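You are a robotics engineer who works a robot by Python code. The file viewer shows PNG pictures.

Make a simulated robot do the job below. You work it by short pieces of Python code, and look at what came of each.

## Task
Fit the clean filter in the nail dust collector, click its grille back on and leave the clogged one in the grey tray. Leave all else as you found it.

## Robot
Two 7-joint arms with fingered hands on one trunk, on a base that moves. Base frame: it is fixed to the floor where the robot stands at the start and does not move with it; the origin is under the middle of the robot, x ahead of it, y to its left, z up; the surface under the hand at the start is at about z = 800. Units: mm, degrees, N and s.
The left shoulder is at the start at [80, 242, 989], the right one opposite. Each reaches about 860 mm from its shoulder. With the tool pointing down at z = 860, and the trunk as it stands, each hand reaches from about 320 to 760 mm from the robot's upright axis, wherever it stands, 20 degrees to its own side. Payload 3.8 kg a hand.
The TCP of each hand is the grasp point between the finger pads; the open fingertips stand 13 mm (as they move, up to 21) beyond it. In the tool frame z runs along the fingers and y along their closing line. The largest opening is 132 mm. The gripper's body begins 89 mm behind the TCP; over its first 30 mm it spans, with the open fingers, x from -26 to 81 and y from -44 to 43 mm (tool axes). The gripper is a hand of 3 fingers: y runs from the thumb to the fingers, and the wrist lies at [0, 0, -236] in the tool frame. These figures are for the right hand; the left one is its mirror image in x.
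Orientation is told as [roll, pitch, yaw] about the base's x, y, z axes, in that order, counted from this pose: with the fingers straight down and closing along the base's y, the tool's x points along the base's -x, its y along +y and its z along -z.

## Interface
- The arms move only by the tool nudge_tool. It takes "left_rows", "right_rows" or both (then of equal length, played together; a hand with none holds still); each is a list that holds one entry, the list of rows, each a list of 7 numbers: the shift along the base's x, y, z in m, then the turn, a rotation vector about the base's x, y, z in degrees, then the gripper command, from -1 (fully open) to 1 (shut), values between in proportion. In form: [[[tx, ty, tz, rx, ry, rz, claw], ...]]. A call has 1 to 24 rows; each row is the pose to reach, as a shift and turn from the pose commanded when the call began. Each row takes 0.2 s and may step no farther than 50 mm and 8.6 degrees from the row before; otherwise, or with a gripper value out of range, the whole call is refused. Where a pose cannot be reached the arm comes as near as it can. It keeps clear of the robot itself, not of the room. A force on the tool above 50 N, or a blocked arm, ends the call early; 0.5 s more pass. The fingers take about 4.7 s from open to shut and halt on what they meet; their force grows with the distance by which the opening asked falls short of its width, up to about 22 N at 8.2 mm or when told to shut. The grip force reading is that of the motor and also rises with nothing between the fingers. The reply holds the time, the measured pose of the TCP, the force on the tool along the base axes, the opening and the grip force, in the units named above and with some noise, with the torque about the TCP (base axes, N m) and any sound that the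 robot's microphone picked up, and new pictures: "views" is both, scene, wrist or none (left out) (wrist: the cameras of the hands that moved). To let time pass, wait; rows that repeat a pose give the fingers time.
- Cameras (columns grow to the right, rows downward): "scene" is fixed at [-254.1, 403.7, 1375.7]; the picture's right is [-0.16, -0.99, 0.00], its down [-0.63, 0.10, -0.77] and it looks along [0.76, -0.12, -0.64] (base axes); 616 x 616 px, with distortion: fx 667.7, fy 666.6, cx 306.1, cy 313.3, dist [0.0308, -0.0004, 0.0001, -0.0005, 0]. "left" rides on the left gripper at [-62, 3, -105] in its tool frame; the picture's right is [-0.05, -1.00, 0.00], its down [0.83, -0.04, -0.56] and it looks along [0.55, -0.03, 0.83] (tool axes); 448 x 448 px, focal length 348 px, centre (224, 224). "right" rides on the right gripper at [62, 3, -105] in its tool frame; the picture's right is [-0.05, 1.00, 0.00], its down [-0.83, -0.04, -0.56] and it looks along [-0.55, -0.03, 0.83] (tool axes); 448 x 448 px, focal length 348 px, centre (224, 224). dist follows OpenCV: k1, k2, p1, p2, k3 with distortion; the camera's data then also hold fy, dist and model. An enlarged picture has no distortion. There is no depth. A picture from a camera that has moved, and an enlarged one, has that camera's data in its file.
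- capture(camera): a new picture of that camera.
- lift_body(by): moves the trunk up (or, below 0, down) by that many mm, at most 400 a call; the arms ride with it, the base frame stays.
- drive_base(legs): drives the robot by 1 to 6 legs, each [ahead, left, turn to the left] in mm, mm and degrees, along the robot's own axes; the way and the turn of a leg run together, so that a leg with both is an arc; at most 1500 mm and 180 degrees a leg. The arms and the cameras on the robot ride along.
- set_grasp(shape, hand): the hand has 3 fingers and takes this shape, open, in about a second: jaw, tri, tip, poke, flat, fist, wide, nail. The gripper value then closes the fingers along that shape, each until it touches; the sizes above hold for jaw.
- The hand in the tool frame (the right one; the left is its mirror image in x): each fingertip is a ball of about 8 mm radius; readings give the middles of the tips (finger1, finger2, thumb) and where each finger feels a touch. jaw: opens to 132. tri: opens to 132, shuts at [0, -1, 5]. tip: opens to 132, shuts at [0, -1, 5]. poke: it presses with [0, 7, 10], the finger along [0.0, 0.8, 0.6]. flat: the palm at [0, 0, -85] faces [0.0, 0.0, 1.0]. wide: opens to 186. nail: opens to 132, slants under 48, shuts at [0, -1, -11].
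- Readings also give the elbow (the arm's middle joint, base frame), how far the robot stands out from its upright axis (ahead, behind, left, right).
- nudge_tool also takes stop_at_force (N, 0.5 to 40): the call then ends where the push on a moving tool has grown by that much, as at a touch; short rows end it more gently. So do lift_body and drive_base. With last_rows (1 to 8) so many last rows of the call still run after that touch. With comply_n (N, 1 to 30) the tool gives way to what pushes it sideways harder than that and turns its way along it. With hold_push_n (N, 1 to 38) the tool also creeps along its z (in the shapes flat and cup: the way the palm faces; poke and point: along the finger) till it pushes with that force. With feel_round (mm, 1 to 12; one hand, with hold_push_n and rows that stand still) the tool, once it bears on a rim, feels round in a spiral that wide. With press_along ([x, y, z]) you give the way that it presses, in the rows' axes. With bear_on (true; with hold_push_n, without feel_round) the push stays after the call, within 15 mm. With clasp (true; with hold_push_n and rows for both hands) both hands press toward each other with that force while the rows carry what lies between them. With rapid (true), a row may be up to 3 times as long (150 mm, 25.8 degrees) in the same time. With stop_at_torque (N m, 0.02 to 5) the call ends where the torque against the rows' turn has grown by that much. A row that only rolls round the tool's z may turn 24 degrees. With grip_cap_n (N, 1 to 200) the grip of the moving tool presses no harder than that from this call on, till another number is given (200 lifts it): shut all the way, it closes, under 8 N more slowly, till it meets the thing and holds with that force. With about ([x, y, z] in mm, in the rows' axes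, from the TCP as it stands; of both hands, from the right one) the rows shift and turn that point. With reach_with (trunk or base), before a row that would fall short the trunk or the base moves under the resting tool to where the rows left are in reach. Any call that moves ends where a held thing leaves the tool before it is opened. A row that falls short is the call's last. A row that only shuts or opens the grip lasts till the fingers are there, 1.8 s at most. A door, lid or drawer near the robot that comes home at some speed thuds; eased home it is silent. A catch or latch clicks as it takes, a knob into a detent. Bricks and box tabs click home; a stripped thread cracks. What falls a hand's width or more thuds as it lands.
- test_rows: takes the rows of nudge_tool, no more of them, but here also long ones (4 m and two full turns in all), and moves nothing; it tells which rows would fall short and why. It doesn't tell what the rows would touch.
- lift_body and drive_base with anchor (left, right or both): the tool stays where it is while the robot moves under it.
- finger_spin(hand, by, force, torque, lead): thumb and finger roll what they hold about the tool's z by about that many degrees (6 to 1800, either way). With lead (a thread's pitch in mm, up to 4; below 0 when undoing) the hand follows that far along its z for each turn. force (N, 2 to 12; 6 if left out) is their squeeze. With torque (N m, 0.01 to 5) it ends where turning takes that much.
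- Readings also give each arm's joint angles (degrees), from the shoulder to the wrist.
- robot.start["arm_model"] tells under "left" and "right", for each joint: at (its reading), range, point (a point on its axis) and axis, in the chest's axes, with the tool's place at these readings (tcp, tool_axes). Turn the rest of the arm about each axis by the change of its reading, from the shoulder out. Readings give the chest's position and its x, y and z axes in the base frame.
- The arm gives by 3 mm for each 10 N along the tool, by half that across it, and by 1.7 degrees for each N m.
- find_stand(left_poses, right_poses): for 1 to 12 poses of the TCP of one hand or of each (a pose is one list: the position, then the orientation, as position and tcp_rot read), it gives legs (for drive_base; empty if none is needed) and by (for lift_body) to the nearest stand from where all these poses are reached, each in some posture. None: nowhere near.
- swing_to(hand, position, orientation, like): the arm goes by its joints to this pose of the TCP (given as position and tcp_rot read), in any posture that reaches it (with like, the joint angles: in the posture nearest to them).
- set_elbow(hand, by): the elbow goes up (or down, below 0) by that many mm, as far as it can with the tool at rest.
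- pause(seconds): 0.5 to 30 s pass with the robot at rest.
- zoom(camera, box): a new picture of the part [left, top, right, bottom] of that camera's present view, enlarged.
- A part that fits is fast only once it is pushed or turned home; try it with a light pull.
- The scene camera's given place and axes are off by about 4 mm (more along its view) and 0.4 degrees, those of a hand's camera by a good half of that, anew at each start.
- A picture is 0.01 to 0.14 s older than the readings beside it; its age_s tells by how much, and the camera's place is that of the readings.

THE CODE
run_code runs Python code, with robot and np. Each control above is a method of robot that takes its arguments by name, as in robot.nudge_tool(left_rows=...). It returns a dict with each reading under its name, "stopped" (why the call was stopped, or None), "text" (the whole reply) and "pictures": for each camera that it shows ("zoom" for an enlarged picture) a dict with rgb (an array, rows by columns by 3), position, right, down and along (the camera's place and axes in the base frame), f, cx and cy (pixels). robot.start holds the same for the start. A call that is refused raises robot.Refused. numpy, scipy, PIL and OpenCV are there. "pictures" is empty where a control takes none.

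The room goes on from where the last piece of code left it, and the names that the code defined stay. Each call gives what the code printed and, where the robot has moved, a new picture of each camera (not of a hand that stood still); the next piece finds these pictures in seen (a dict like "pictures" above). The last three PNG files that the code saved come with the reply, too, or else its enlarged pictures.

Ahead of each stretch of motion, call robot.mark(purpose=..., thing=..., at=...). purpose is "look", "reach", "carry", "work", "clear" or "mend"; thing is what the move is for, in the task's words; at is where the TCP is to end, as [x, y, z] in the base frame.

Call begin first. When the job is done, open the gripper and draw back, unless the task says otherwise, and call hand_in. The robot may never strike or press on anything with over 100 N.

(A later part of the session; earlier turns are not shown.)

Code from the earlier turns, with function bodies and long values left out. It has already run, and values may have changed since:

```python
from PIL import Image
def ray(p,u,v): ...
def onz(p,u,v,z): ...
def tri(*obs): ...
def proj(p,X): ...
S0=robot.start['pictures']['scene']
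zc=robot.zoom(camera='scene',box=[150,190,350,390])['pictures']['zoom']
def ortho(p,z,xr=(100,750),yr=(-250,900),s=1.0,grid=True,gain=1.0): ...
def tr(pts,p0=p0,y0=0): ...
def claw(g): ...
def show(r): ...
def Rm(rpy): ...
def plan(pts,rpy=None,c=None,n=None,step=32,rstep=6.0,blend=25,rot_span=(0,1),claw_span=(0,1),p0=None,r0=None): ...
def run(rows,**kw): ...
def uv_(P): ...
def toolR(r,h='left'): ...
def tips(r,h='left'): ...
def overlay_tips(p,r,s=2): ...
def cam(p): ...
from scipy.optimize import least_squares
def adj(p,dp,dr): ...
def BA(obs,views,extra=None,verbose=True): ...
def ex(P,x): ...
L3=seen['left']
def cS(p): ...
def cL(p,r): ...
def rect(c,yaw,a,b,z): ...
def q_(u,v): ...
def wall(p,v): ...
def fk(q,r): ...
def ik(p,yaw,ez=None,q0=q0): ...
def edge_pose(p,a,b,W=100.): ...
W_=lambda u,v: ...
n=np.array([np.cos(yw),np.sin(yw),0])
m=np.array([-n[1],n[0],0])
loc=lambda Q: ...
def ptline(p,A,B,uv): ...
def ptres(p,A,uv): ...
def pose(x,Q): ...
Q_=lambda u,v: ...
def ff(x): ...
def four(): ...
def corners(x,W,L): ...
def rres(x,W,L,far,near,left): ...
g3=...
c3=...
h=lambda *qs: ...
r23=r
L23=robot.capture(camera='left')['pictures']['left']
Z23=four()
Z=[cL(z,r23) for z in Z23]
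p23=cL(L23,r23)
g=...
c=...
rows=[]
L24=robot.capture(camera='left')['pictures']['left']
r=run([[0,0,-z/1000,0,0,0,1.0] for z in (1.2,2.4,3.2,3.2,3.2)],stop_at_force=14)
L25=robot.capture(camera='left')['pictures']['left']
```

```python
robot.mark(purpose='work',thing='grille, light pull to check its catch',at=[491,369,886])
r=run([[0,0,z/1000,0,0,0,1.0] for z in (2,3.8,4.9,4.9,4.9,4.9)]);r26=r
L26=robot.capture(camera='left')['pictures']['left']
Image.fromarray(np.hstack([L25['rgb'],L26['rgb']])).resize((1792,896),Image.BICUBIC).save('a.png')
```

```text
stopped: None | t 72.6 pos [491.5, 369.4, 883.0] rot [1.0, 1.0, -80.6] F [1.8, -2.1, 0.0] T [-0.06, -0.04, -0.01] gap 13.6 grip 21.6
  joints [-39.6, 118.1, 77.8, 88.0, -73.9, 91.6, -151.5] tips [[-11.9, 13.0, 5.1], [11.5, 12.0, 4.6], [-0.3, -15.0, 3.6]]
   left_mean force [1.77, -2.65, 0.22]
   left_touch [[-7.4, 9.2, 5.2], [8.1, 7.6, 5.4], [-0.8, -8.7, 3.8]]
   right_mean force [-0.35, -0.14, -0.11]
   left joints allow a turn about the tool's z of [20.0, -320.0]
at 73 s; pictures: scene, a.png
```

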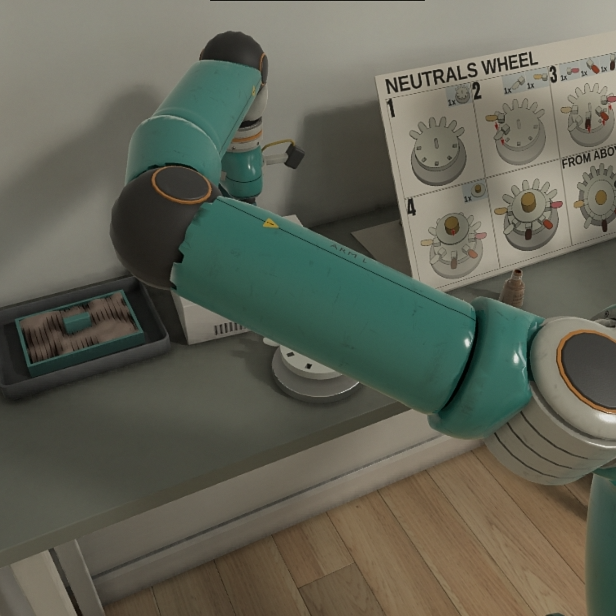

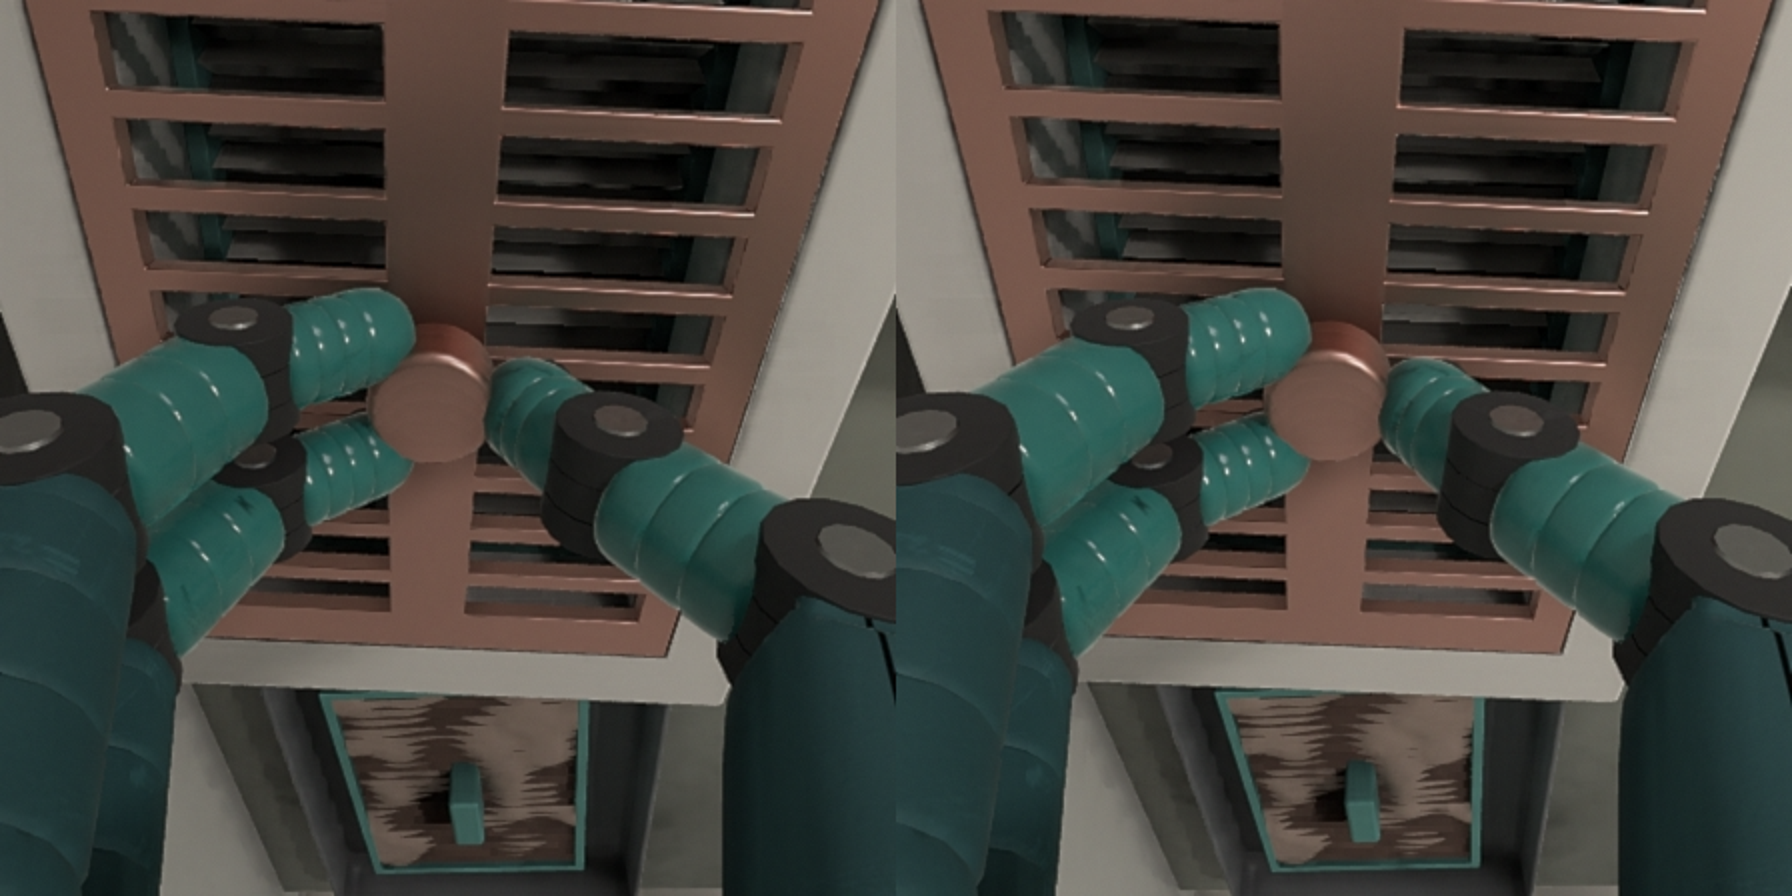

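```python
r=run([[0.0003,-0.0005,z/1000,0,0,0,1.0] for z in (1.5,1.5,1.5,1.5)]);r27=r
L27=robot.capture(camera='left')['pictures']['left']
Image.fromarray(np.hstack([L26['rgb'],L27['rgb']])).resize((1792,896),Image.BICUBIC).save('a.png')
```

```text
stopped: None | t 73.5 pos [491.6, 369.3, 883.2] rot [0.9, 1.0, -80.5] F [0.1, -1.0, -1.9] T [-0.03, -0.01, -0.02] gap 13.5 grip 22.0
  joints [-39.5, 118.3, 77.7, 87.9, -73.9, 91.7, -151.4] tips [[-11.9, 13.0, 5.1], [11.5, 12.0, 4.6], [-0.3, -15.0, 3.6]]
   left_mean force [0.86, -1.22, -2.21]
   left_touch [[-8.1, 9.4, 4.8], [7.9, 8.4, 5.1], [-1.0, -8.8, 3.9]]
   right_mean force [0.16, 0.2, -0.02]
   left joints allow a turn about the tool's z of [20.0, -320.0]
at 74 s; pictures: scene, a.png
```

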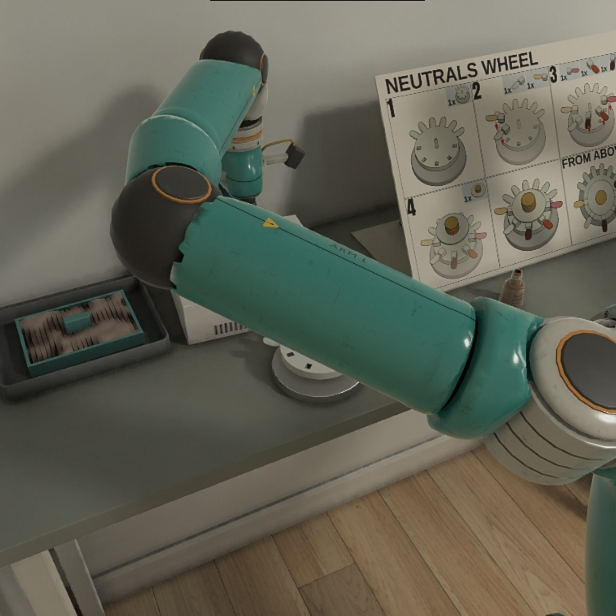

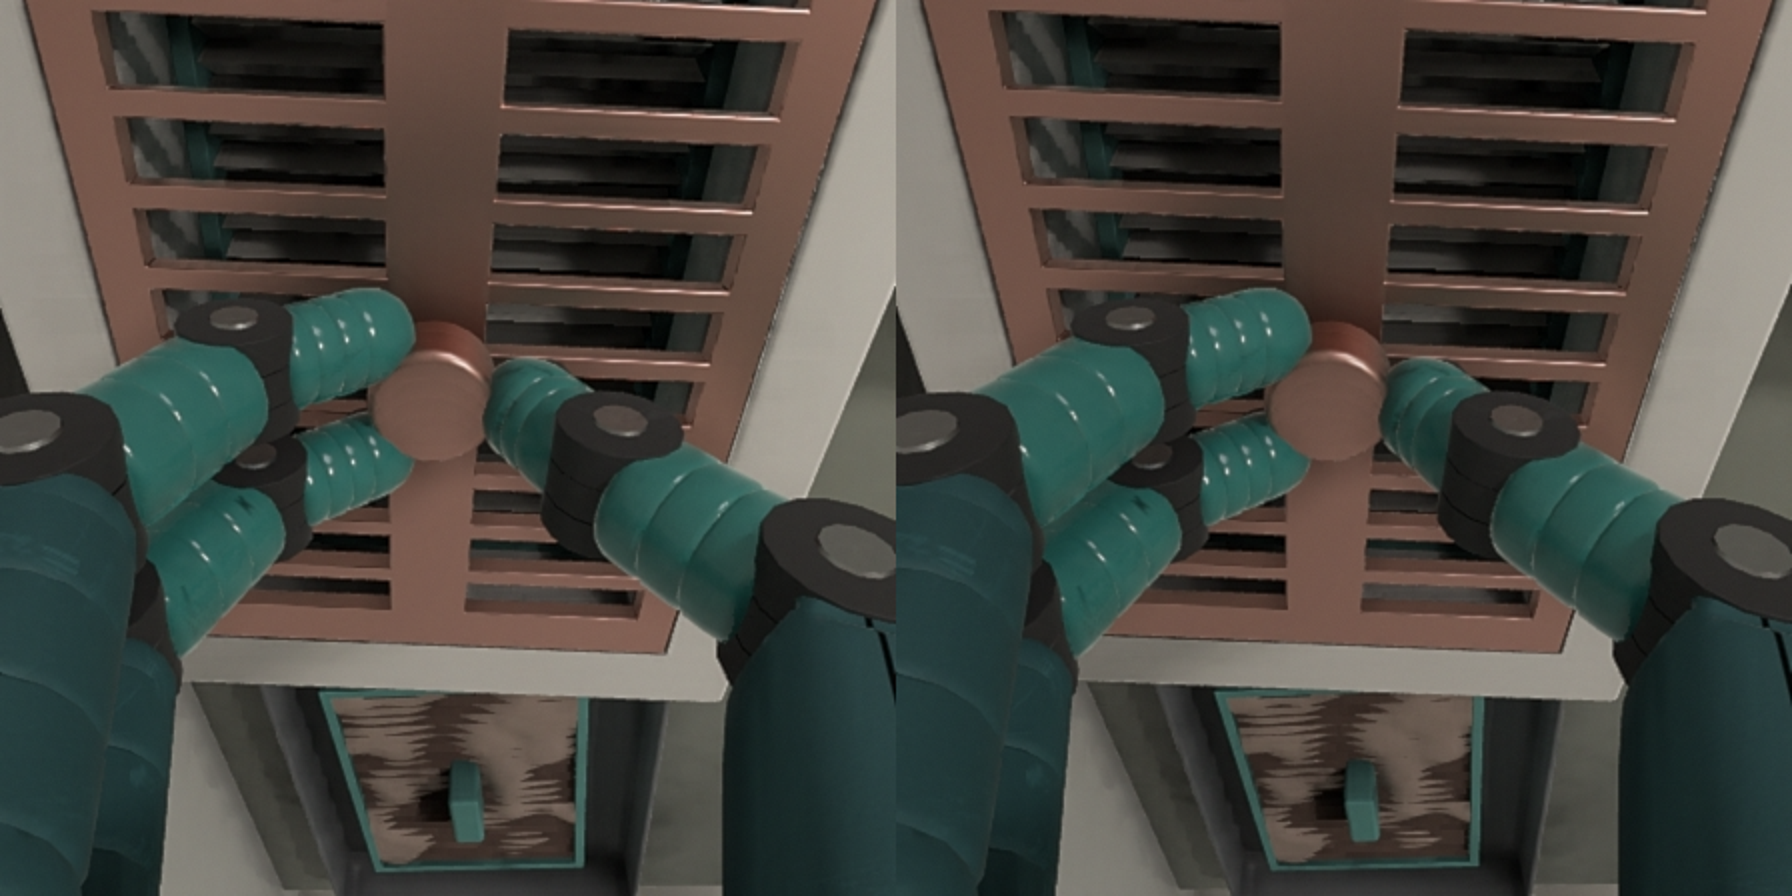

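```python
robot.mark(purpose='clear',thing='grille of the nail dust collector',at=[385,435,970])
r=run([[0,0,-0.001,0,0,0,claw(36)]])
rows=plan([[490,370,945],[385,435,970]],rpy=[0,0,-80],c=-1.0,n=14,claw_span=(0.1,1),blend=40)
t=robot.test_rows(left_rows=[rows])['text'];print(t)
r=run(rows);print(r['left_elbow'],uv_(r['left_elbow']))
Sf=robot.capture(camera='scene')['pictures']['scene']
Image.fromarray(np.hstack([S0['rgb'],Sf['rgb']])).save('a.png')
Image.fromarray(np.hstack([zc['rgb'],robot.zoom(camera='scene',box=[150,190,350,390])['pictures']['zoom']['rgb']])).save('b.png')
```

```text
stopped: None | t 74.2 pos [491.7, 369.4, 883.5] rot [1.0, 1.0, -80.5] F [0.4, 0.6, -0.2] T [0.02, 0.01, -0.03] gap 16.7 grip 0.0
  joints [-39.5, 118.3, 77.7, 87.9, -73.9, 91.8, -151.4] tips [[-11.5, 14.7, 4.3], [12.2, 14.9, 5.2], [-0.5, -18.7, 4.0]]
   left_touch [[-6.9, 9.9, 5.1], [6.5, 9.9, 5.9], None]
   left joints allow a turn about the tool's z of [20.0, -320.0]
every row is in reach
left fingertips at the last pose, as now bent (base frame): [[402.0, 426.0, 966.0], [398.0, 449.0, 966.0], [367.0, 432.0, 967.0]]
stopped: None | t 77.5 pos [385.5, 434.4, 969.9] rot [0.0, 0.1, -80.0] F [0.8, -0.6, -0.7] T [-0.01, 0.01, 0.02] gap 130.8 grip 0.1
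  joints [-24.9, 101.9, 83.2, 92.8, -76.0, 114.5, -156.6] tips [[-11.9, 73.5, 5.1], [12.1, 73.4, 5.6], [0.8, -74.7, 4.2]]
   left joints allow a turn about the tool's z of [10.0, -330.0]
[119.6, 467.6, 1074.9] [237. 421.]
at 77 s; pictures: scene, left, a.png, b.png
```

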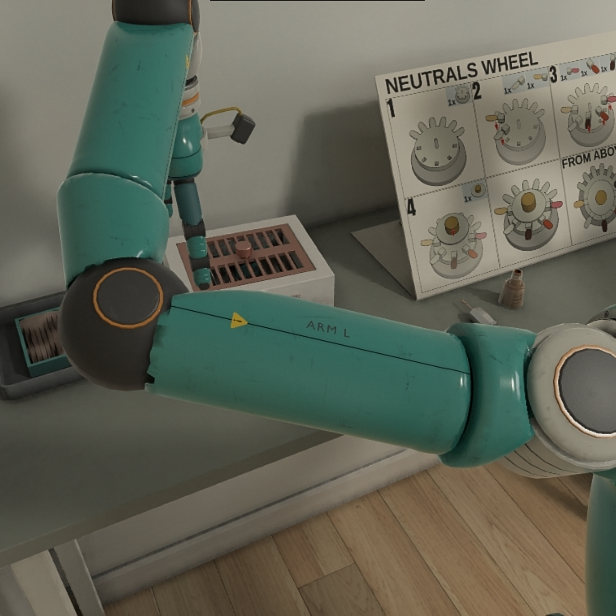

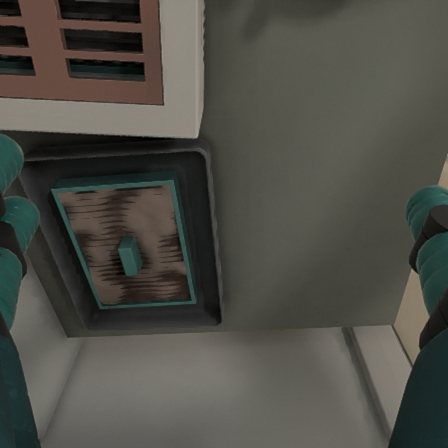

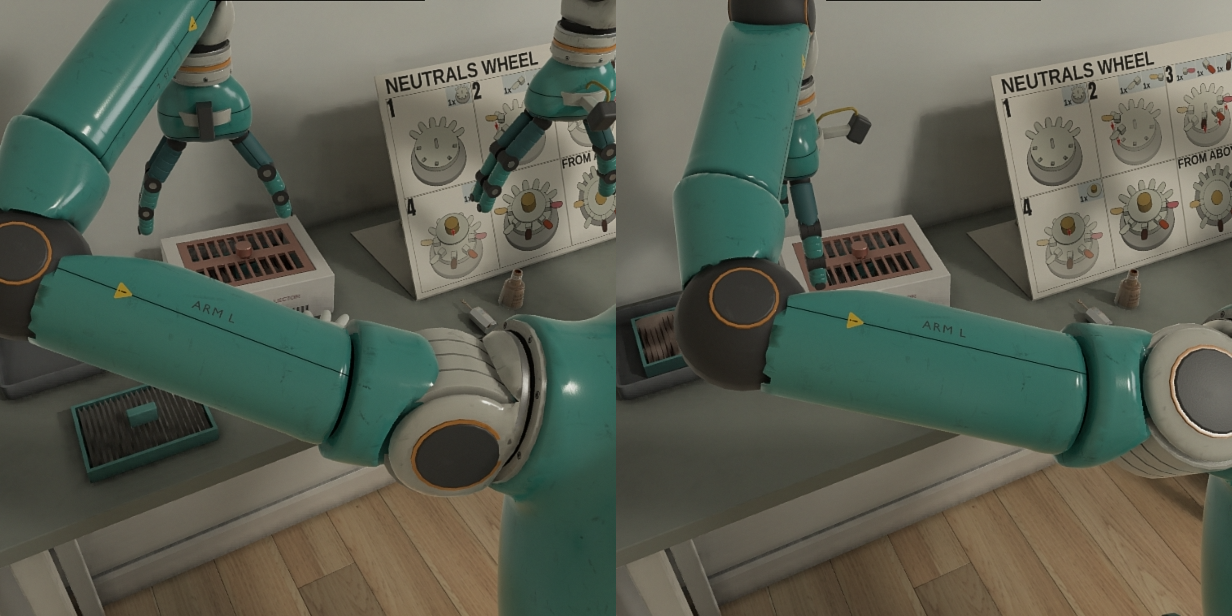

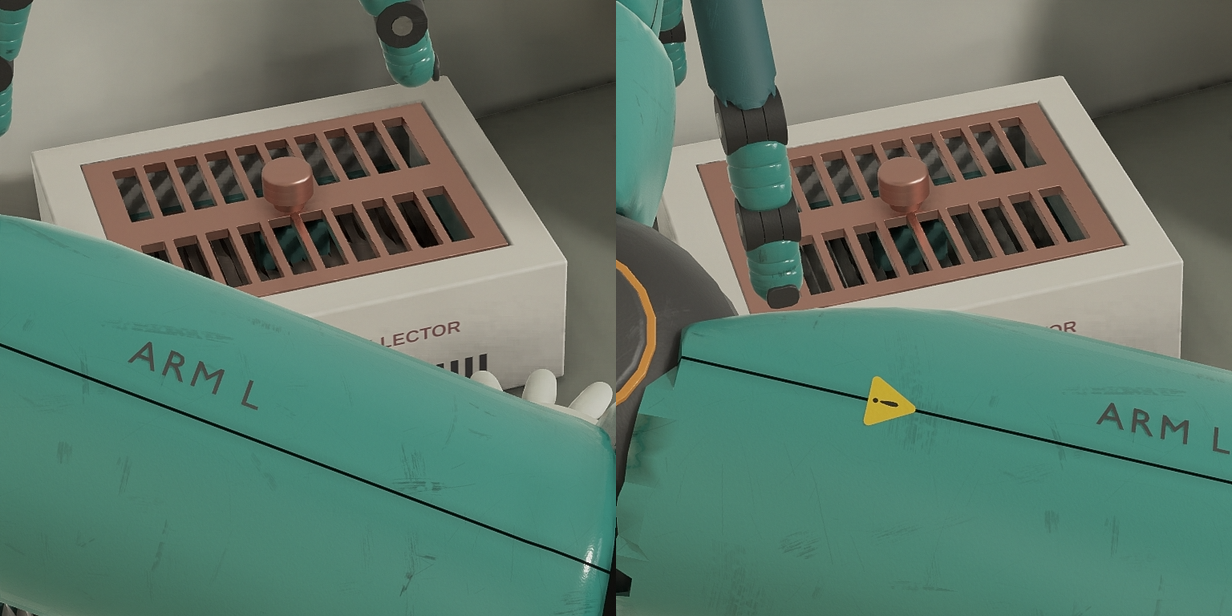

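Request:
hand_in()

```text
Handed in.
```

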